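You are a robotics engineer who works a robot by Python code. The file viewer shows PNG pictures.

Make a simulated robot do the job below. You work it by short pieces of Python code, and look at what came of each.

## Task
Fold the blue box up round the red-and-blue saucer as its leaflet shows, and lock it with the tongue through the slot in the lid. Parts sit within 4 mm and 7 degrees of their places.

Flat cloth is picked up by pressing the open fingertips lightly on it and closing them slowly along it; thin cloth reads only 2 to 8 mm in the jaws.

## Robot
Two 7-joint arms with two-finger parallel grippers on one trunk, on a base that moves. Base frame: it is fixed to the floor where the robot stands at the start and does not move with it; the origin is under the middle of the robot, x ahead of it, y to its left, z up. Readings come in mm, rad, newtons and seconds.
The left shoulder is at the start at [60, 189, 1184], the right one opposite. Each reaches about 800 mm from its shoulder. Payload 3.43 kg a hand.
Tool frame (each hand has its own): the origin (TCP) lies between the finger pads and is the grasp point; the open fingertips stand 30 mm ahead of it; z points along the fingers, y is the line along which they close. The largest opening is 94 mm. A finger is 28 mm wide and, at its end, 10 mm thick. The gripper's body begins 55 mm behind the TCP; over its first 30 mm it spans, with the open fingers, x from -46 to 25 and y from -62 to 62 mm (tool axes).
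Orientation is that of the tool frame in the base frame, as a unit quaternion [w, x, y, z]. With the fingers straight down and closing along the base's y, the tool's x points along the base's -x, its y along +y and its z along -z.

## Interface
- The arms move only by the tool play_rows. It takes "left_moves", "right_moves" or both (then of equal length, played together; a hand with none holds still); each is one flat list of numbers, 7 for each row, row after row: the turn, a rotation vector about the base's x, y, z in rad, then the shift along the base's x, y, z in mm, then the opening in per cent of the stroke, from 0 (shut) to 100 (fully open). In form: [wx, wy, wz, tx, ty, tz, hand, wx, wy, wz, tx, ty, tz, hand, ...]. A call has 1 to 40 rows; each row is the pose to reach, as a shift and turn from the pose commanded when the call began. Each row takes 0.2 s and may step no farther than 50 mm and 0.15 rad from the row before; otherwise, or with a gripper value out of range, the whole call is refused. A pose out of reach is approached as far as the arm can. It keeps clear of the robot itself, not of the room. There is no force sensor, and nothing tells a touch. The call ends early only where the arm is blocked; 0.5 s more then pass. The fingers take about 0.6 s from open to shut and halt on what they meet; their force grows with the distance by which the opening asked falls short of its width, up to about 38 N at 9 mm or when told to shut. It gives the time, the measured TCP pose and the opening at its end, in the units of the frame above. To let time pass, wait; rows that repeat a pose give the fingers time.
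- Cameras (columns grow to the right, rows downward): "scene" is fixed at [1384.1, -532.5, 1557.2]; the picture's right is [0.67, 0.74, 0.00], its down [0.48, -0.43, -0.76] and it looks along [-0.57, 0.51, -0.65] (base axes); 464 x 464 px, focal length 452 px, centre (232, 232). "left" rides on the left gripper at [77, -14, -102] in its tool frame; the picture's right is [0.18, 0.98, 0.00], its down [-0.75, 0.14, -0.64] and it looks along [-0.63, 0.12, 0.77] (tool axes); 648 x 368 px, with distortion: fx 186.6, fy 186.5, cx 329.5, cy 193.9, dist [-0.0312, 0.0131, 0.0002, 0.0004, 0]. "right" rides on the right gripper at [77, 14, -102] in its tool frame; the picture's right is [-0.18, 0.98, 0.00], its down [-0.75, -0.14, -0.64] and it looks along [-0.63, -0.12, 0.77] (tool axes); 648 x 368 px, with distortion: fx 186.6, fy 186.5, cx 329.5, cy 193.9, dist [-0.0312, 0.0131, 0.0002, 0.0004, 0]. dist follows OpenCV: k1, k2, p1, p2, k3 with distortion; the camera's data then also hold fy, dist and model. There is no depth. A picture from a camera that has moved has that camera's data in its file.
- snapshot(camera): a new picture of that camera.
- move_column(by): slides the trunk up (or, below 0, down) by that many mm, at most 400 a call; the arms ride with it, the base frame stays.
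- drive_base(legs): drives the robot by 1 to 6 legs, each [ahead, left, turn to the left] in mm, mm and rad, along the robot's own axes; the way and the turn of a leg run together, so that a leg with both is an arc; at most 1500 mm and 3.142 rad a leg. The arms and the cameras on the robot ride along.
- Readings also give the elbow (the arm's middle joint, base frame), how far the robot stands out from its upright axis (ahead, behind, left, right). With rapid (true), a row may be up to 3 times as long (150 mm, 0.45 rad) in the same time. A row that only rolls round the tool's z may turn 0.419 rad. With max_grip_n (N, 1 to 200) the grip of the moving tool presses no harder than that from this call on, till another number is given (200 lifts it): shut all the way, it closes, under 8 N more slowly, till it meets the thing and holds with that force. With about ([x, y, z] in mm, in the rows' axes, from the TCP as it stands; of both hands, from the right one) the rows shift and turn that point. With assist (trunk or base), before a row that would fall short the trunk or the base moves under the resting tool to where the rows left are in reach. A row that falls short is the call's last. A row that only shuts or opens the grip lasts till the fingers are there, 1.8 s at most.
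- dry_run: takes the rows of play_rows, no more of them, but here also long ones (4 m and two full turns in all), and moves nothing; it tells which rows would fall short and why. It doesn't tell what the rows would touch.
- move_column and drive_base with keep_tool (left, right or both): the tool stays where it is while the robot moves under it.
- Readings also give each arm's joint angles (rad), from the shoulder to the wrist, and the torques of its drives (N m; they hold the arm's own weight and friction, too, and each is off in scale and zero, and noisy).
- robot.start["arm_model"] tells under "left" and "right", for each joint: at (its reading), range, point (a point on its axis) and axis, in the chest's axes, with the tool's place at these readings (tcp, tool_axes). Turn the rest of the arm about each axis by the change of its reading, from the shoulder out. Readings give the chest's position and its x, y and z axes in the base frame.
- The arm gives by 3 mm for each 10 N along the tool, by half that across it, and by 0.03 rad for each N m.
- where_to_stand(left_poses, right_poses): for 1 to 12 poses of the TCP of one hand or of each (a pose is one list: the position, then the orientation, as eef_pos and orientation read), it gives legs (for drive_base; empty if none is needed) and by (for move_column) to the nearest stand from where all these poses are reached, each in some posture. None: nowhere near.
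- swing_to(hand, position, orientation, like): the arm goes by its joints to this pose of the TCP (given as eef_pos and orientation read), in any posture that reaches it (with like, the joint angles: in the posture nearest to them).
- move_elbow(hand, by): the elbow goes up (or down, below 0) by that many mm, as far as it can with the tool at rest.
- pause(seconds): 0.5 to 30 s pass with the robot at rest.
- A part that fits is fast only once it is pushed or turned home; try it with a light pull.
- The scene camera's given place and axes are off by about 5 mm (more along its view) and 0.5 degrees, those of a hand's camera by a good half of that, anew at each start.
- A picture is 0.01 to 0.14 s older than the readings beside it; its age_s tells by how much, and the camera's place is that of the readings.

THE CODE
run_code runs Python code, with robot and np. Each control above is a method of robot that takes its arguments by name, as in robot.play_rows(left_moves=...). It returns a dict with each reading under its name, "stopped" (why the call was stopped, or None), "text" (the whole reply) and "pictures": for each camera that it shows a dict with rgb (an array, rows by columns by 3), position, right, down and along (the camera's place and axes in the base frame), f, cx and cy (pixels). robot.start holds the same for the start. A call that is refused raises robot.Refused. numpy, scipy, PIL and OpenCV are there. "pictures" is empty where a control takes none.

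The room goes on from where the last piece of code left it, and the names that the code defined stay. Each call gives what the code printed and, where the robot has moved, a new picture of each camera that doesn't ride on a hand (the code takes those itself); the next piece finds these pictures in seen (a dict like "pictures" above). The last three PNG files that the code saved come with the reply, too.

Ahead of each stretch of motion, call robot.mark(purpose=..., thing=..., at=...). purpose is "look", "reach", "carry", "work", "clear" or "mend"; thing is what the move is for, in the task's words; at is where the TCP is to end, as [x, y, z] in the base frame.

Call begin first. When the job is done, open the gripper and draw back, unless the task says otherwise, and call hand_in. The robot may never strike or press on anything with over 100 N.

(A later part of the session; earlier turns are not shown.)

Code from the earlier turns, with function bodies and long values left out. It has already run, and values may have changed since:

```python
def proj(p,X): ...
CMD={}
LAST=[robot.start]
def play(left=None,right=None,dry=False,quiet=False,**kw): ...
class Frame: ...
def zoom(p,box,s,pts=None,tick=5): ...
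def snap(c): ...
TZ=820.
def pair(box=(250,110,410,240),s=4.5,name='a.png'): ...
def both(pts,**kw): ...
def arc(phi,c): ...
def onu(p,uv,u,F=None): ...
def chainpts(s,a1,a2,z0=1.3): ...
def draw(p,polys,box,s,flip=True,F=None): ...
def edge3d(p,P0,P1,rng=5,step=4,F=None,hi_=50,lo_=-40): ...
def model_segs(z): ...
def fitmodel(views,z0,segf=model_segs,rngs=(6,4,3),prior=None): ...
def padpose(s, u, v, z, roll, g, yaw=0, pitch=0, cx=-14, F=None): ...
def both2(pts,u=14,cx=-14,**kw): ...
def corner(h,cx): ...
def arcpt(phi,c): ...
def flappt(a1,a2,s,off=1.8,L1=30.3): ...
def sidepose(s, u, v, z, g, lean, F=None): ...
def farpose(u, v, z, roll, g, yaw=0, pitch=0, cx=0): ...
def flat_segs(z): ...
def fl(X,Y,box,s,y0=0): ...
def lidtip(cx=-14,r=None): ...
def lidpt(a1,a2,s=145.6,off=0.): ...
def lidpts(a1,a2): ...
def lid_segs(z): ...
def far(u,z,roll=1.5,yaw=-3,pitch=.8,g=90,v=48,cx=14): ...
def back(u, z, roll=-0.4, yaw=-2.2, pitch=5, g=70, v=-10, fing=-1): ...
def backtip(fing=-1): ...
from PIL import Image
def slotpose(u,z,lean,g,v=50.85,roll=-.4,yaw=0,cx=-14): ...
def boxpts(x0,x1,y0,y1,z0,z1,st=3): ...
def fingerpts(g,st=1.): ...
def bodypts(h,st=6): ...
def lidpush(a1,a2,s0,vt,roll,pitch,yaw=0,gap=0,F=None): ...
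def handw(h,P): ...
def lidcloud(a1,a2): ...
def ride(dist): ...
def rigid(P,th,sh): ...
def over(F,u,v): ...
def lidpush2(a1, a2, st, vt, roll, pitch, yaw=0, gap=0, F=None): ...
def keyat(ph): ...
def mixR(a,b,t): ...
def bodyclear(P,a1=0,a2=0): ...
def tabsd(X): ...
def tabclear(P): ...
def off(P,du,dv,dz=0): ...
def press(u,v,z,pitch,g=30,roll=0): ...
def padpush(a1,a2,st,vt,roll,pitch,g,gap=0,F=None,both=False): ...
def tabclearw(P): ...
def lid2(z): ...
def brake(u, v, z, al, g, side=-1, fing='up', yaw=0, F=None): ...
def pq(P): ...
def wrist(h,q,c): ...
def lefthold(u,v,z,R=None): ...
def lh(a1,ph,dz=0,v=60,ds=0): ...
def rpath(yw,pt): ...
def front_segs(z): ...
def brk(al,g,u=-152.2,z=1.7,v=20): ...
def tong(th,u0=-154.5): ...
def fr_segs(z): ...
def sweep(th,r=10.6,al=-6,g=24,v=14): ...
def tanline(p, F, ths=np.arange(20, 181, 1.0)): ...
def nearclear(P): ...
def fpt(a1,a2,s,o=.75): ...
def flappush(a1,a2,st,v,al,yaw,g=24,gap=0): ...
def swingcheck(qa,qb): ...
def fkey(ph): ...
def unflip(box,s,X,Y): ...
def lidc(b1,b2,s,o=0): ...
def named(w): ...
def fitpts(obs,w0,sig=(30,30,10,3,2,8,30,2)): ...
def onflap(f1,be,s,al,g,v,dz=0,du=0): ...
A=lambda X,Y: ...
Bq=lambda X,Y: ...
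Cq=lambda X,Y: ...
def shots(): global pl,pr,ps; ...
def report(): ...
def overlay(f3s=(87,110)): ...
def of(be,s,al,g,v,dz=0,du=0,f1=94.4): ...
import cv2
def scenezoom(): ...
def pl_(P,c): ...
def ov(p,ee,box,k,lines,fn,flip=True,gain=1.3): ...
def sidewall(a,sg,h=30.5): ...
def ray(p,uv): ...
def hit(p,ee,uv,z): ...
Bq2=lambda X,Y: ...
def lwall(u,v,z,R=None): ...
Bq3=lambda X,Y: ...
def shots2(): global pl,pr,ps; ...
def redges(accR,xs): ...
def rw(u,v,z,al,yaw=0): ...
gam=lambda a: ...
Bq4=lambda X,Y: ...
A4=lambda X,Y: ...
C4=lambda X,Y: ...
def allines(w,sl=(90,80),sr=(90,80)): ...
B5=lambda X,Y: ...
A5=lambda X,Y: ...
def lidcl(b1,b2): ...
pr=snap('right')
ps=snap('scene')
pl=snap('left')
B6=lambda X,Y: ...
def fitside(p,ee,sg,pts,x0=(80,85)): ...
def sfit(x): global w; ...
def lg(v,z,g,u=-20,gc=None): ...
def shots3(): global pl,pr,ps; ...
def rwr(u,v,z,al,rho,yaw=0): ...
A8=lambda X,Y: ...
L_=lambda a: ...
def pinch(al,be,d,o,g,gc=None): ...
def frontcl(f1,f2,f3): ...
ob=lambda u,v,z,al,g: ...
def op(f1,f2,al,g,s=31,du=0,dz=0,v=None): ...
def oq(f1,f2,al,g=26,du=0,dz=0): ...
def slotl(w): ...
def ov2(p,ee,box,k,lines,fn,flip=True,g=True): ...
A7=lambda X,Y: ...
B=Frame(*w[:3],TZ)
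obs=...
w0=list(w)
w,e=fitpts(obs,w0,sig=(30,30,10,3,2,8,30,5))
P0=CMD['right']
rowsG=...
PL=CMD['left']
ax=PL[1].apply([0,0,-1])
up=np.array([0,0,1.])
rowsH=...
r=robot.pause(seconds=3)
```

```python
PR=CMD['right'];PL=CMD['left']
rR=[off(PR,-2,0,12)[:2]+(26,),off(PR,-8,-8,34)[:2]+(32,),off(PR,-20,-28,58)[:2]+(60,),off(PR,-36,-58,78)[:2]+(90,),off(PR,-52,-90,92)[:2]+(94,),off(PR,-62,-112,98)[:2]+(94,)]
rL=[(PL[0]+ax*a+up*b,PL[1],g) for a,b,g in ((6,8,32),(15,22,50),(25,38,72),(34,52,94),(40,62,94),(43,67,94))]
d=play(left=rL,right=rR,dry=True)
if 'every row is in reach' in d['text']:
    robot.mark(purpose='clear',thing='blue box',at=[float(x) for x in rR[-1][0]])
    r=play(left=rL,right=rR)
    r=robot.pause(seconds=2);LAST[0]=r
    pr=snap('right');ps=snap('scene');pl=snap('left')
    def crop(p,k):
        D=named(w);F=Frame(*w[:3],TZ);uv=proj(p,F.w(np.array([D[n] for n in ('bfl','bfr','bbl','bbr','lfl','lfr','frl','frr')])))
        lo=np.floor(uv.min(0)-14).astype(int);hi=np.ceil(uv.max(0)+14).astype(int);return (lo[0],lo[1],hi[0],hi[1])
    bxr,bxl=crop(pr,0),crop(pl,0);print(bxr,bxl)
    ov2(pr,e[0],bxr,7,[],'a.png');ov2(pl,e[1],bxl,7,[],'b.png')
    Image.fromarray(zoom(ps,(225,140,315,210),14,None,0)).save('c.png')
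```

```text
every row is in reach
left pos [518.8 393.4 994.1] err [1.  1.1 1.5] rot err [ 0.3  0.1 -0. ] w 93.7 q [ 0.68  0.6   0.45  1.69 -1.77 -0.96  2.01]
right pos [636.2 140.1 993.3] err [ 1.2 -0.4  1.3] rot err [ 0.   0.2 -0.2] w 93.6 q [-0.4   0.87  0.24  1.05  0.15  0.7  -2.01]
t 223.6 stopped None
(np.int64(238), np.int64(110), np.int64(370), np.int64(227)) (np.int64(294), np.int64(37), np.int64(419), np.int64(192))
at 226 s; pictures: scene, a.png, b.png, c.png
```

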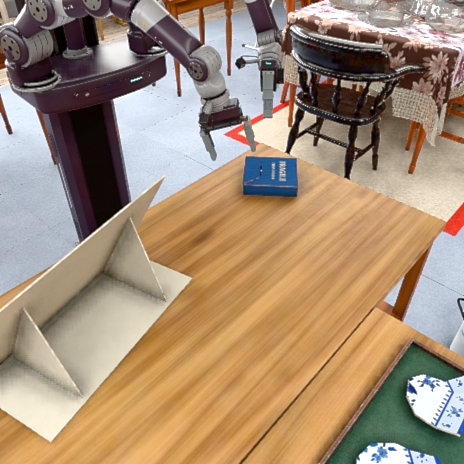

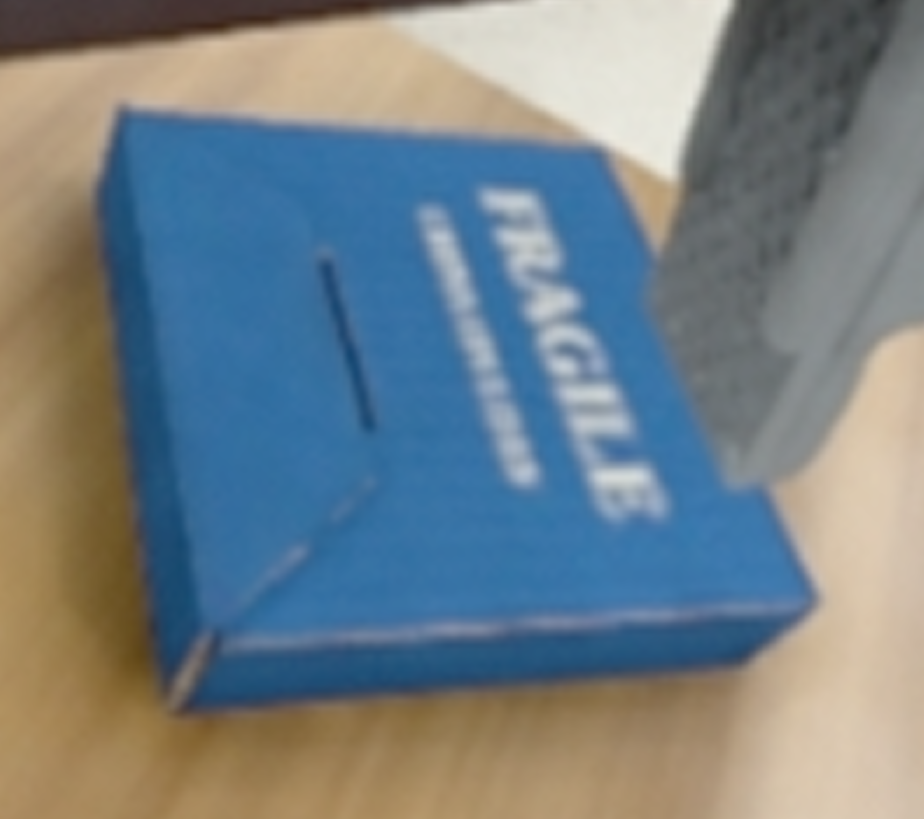

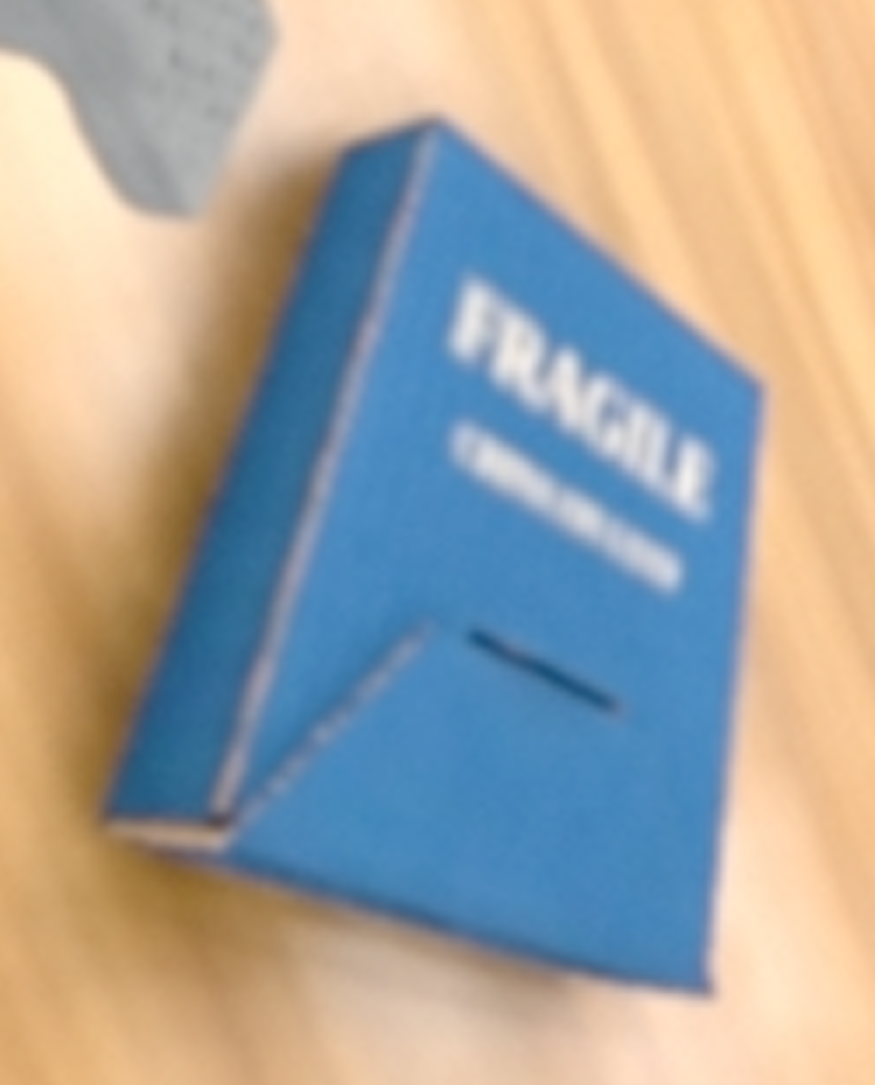

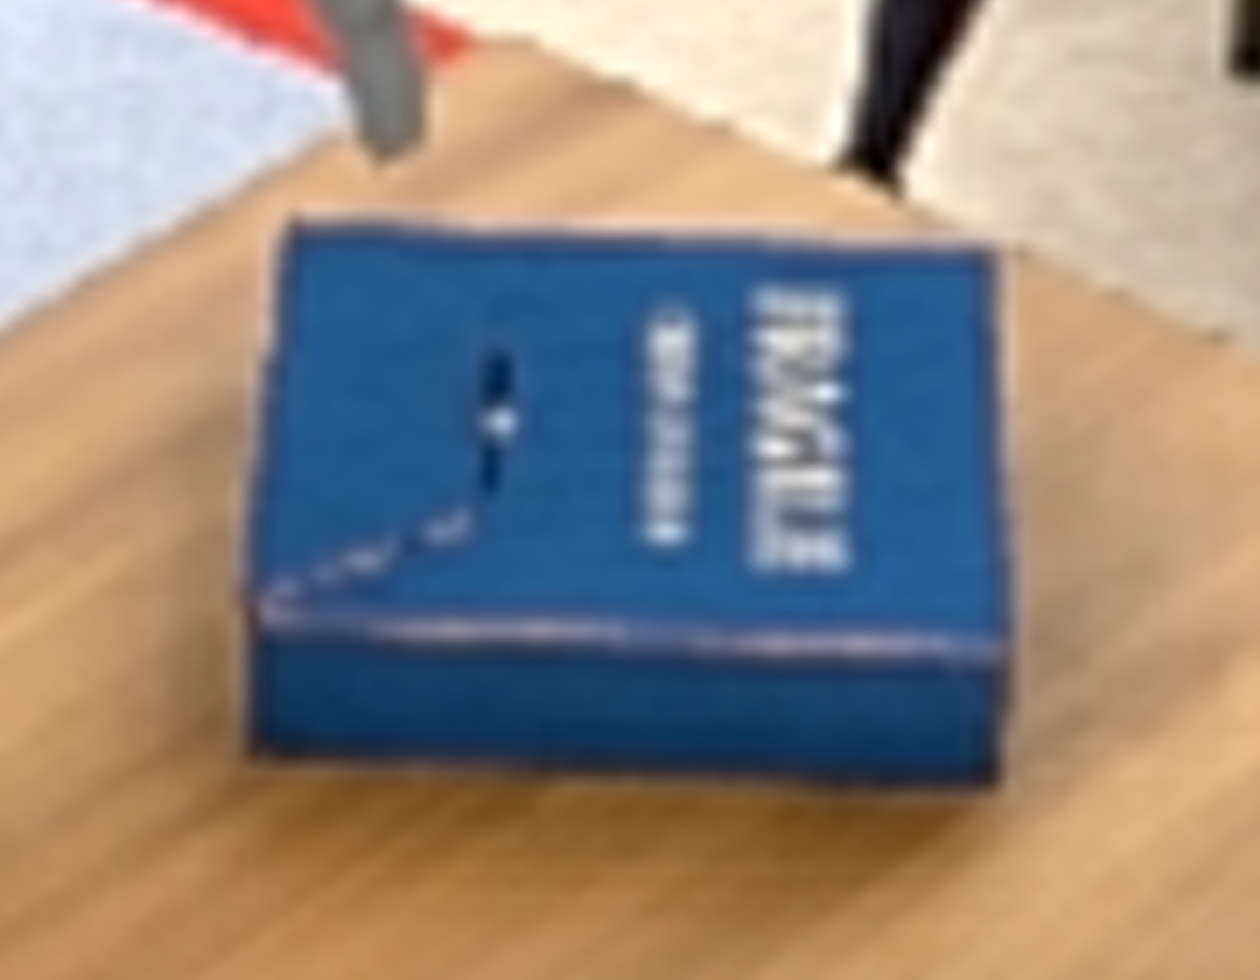

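```python
Ar=lambda X,Y:unflip(tuple(int(x) for x in bxr),7,X,Y);Bl=lambda X,Y:unflip(tuple(int(x) for x in bxl),7,X,Y);Cs=lambda X,Y:np.array([225+X/14,140+Y/14])
obs=[(pr,dict(lfl=Ar(604,148),lfr=Ar(818,600),bbr=Ar(745,666),bfr=Ar(170,712),frr=Ar(208,634),frl=Ar(123,106),bfl=Ar(96,195),fcr=Ar(376,480),sfr=Ar(377,431),sfl=Ar(331,254))),
 (pl,dict(bfl=Bl(102,826),frl=Bl(226,836),fcl=Bl(436,621),frr=Bl(713,992),lfr=Bl(765,384),lfl=Bl(438,118),bbl=Bl(340,153))),
 (ps,dict(frl=Cs(288,220),lfl=Cs(995,250),lfr=Cs(1010,650),bbr=Cs(998,785),bfr=Cs(246,752),frr=Cs(250,605)))]
w,e=fitpts(obs,w,sig=(30,30,10,5,5,8,30,5))
D=named(w);print('flap tilt',round(180-w[5]-w[6],1),'lid tilt',round(180-w[3]-w[4],1),{k:np.round(D[k],1) for k in('lfl','lnl','sfl','snl','trl','ttl','frl')})
L=[allines(w)[0],allines(w)[1]]+[([(-74,s*75,0),(-74,s*75,31),(74,s*75,31),(74,s*75,0)],'red') for s in (1,-1)]
ov2(pr,e[0],tuple(int(x) for x in bxr),9,L,'a.png');ov2(pl,e[1],tuple(int(x) for x in bxl),8,L,'b.png')
s0=robot.start['pictures']['scene']['rgb']
Image.fromarray(cv2.resize(np.hstack([s0,ps['rgb']]),None,fx=1.6,fy=1.6,interpolation=cv2.INTER_CUBIC)).save('c.png')
```

```text
[643.  285.9  43.2  92.   88.   89.9  89.9  87. ] [-0.1 -0.5  0.6  0.5  1.8  1.4 -0.4 -0.7 -0. ]
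[ 0.3  0.2 -0.3 -0.1 -0.4  0.1  0.5 -0.3 -0.1 -0.6  0.2  0.2  0.1  0.4
 -0.4  0.3 -0.1 -0.1  0.5  0.3  0.6 -0.1 -0.1  0.1  0.4 -0.1 -0.3  0.1
 -0.3 -0.2 -0.5  0.6 -0.6  1.7  0.1 -0.7 -0.4 -0.3  0.2 -0.3  0.4  0.6
 -0.6  0.5 -0.5  0.3]
flap tilt 0.2 lid tilt 0.1 {'lfl': array([74.4, 74.7, 33.8]), 'lnl': array([-71.7,  74.7,  33.2]), 'sfl': array([-26.7,  27. ,  33.9]), 'snl': array([-32.7,  27. ,  33.9]), 'trl': array([-30.2,  25.5,  35.4]), 'ttl': array([-29.3,  20. ,  20.3]), 'frl': array([-75.1,  74.7,  35.2])}
at 226 s; pictures: a.png, b.png, c.png
```

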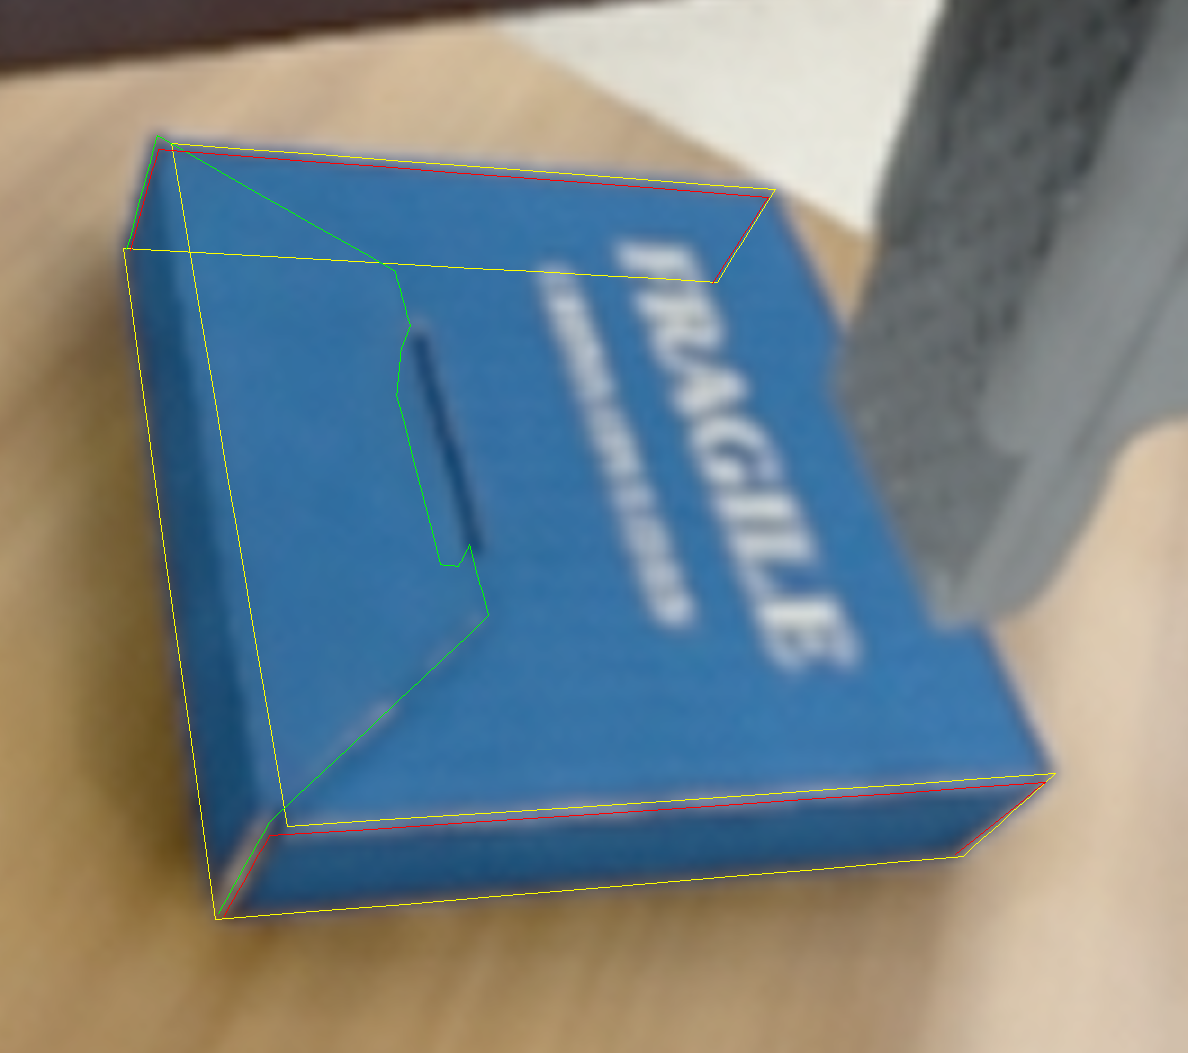

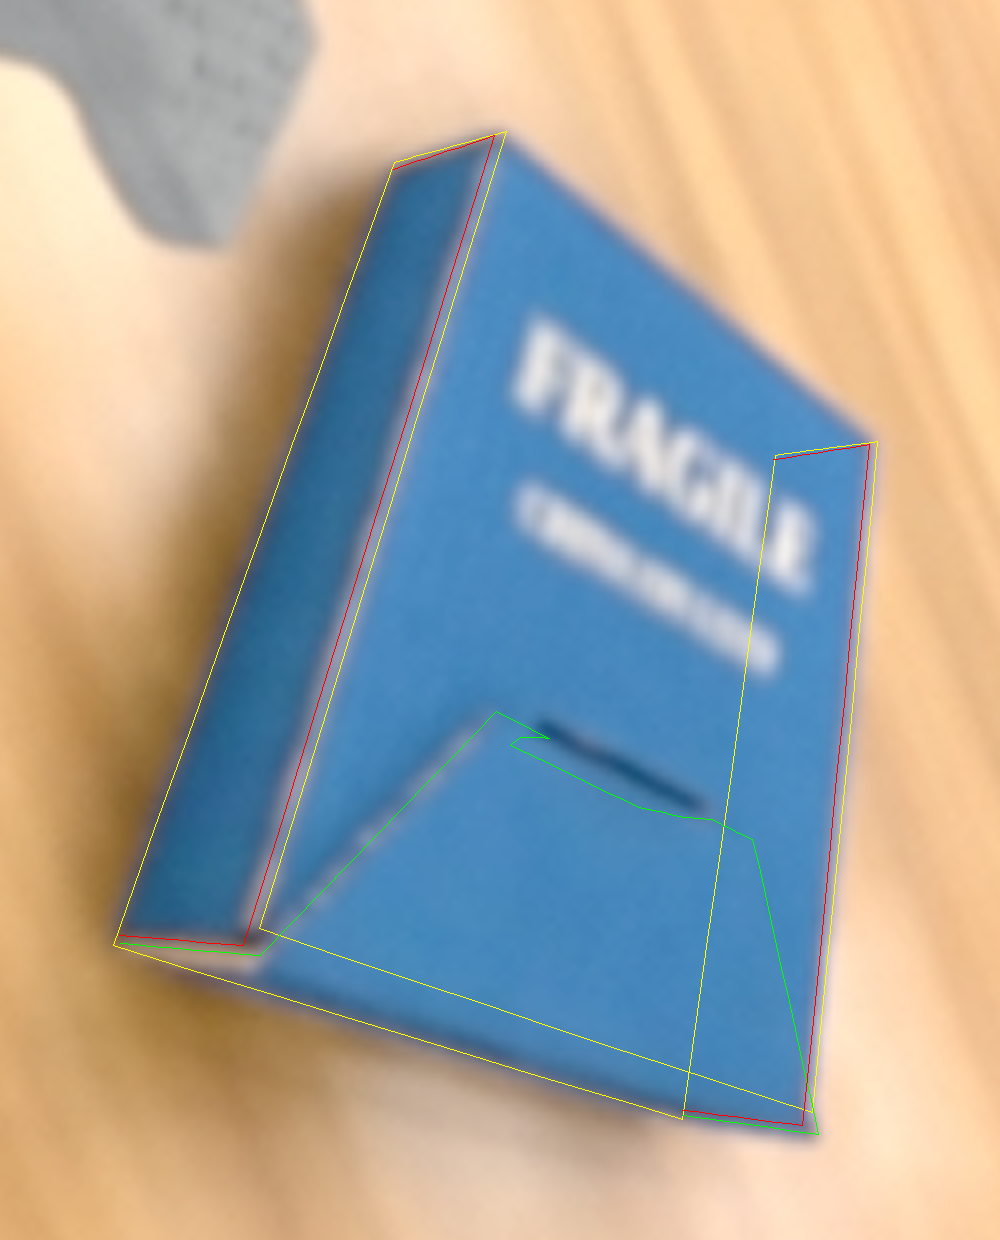

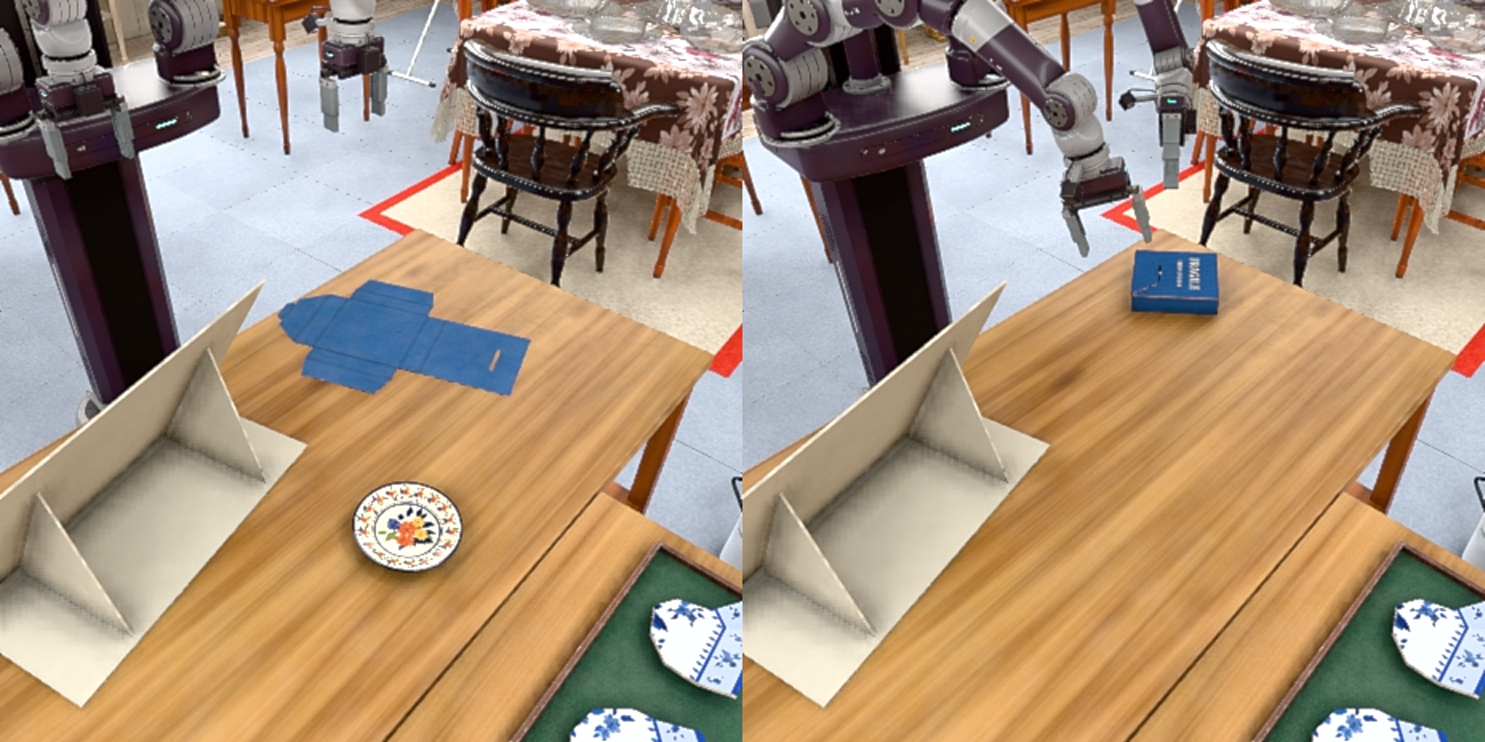

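Request:
hand_in()

```text
Handed in.
```

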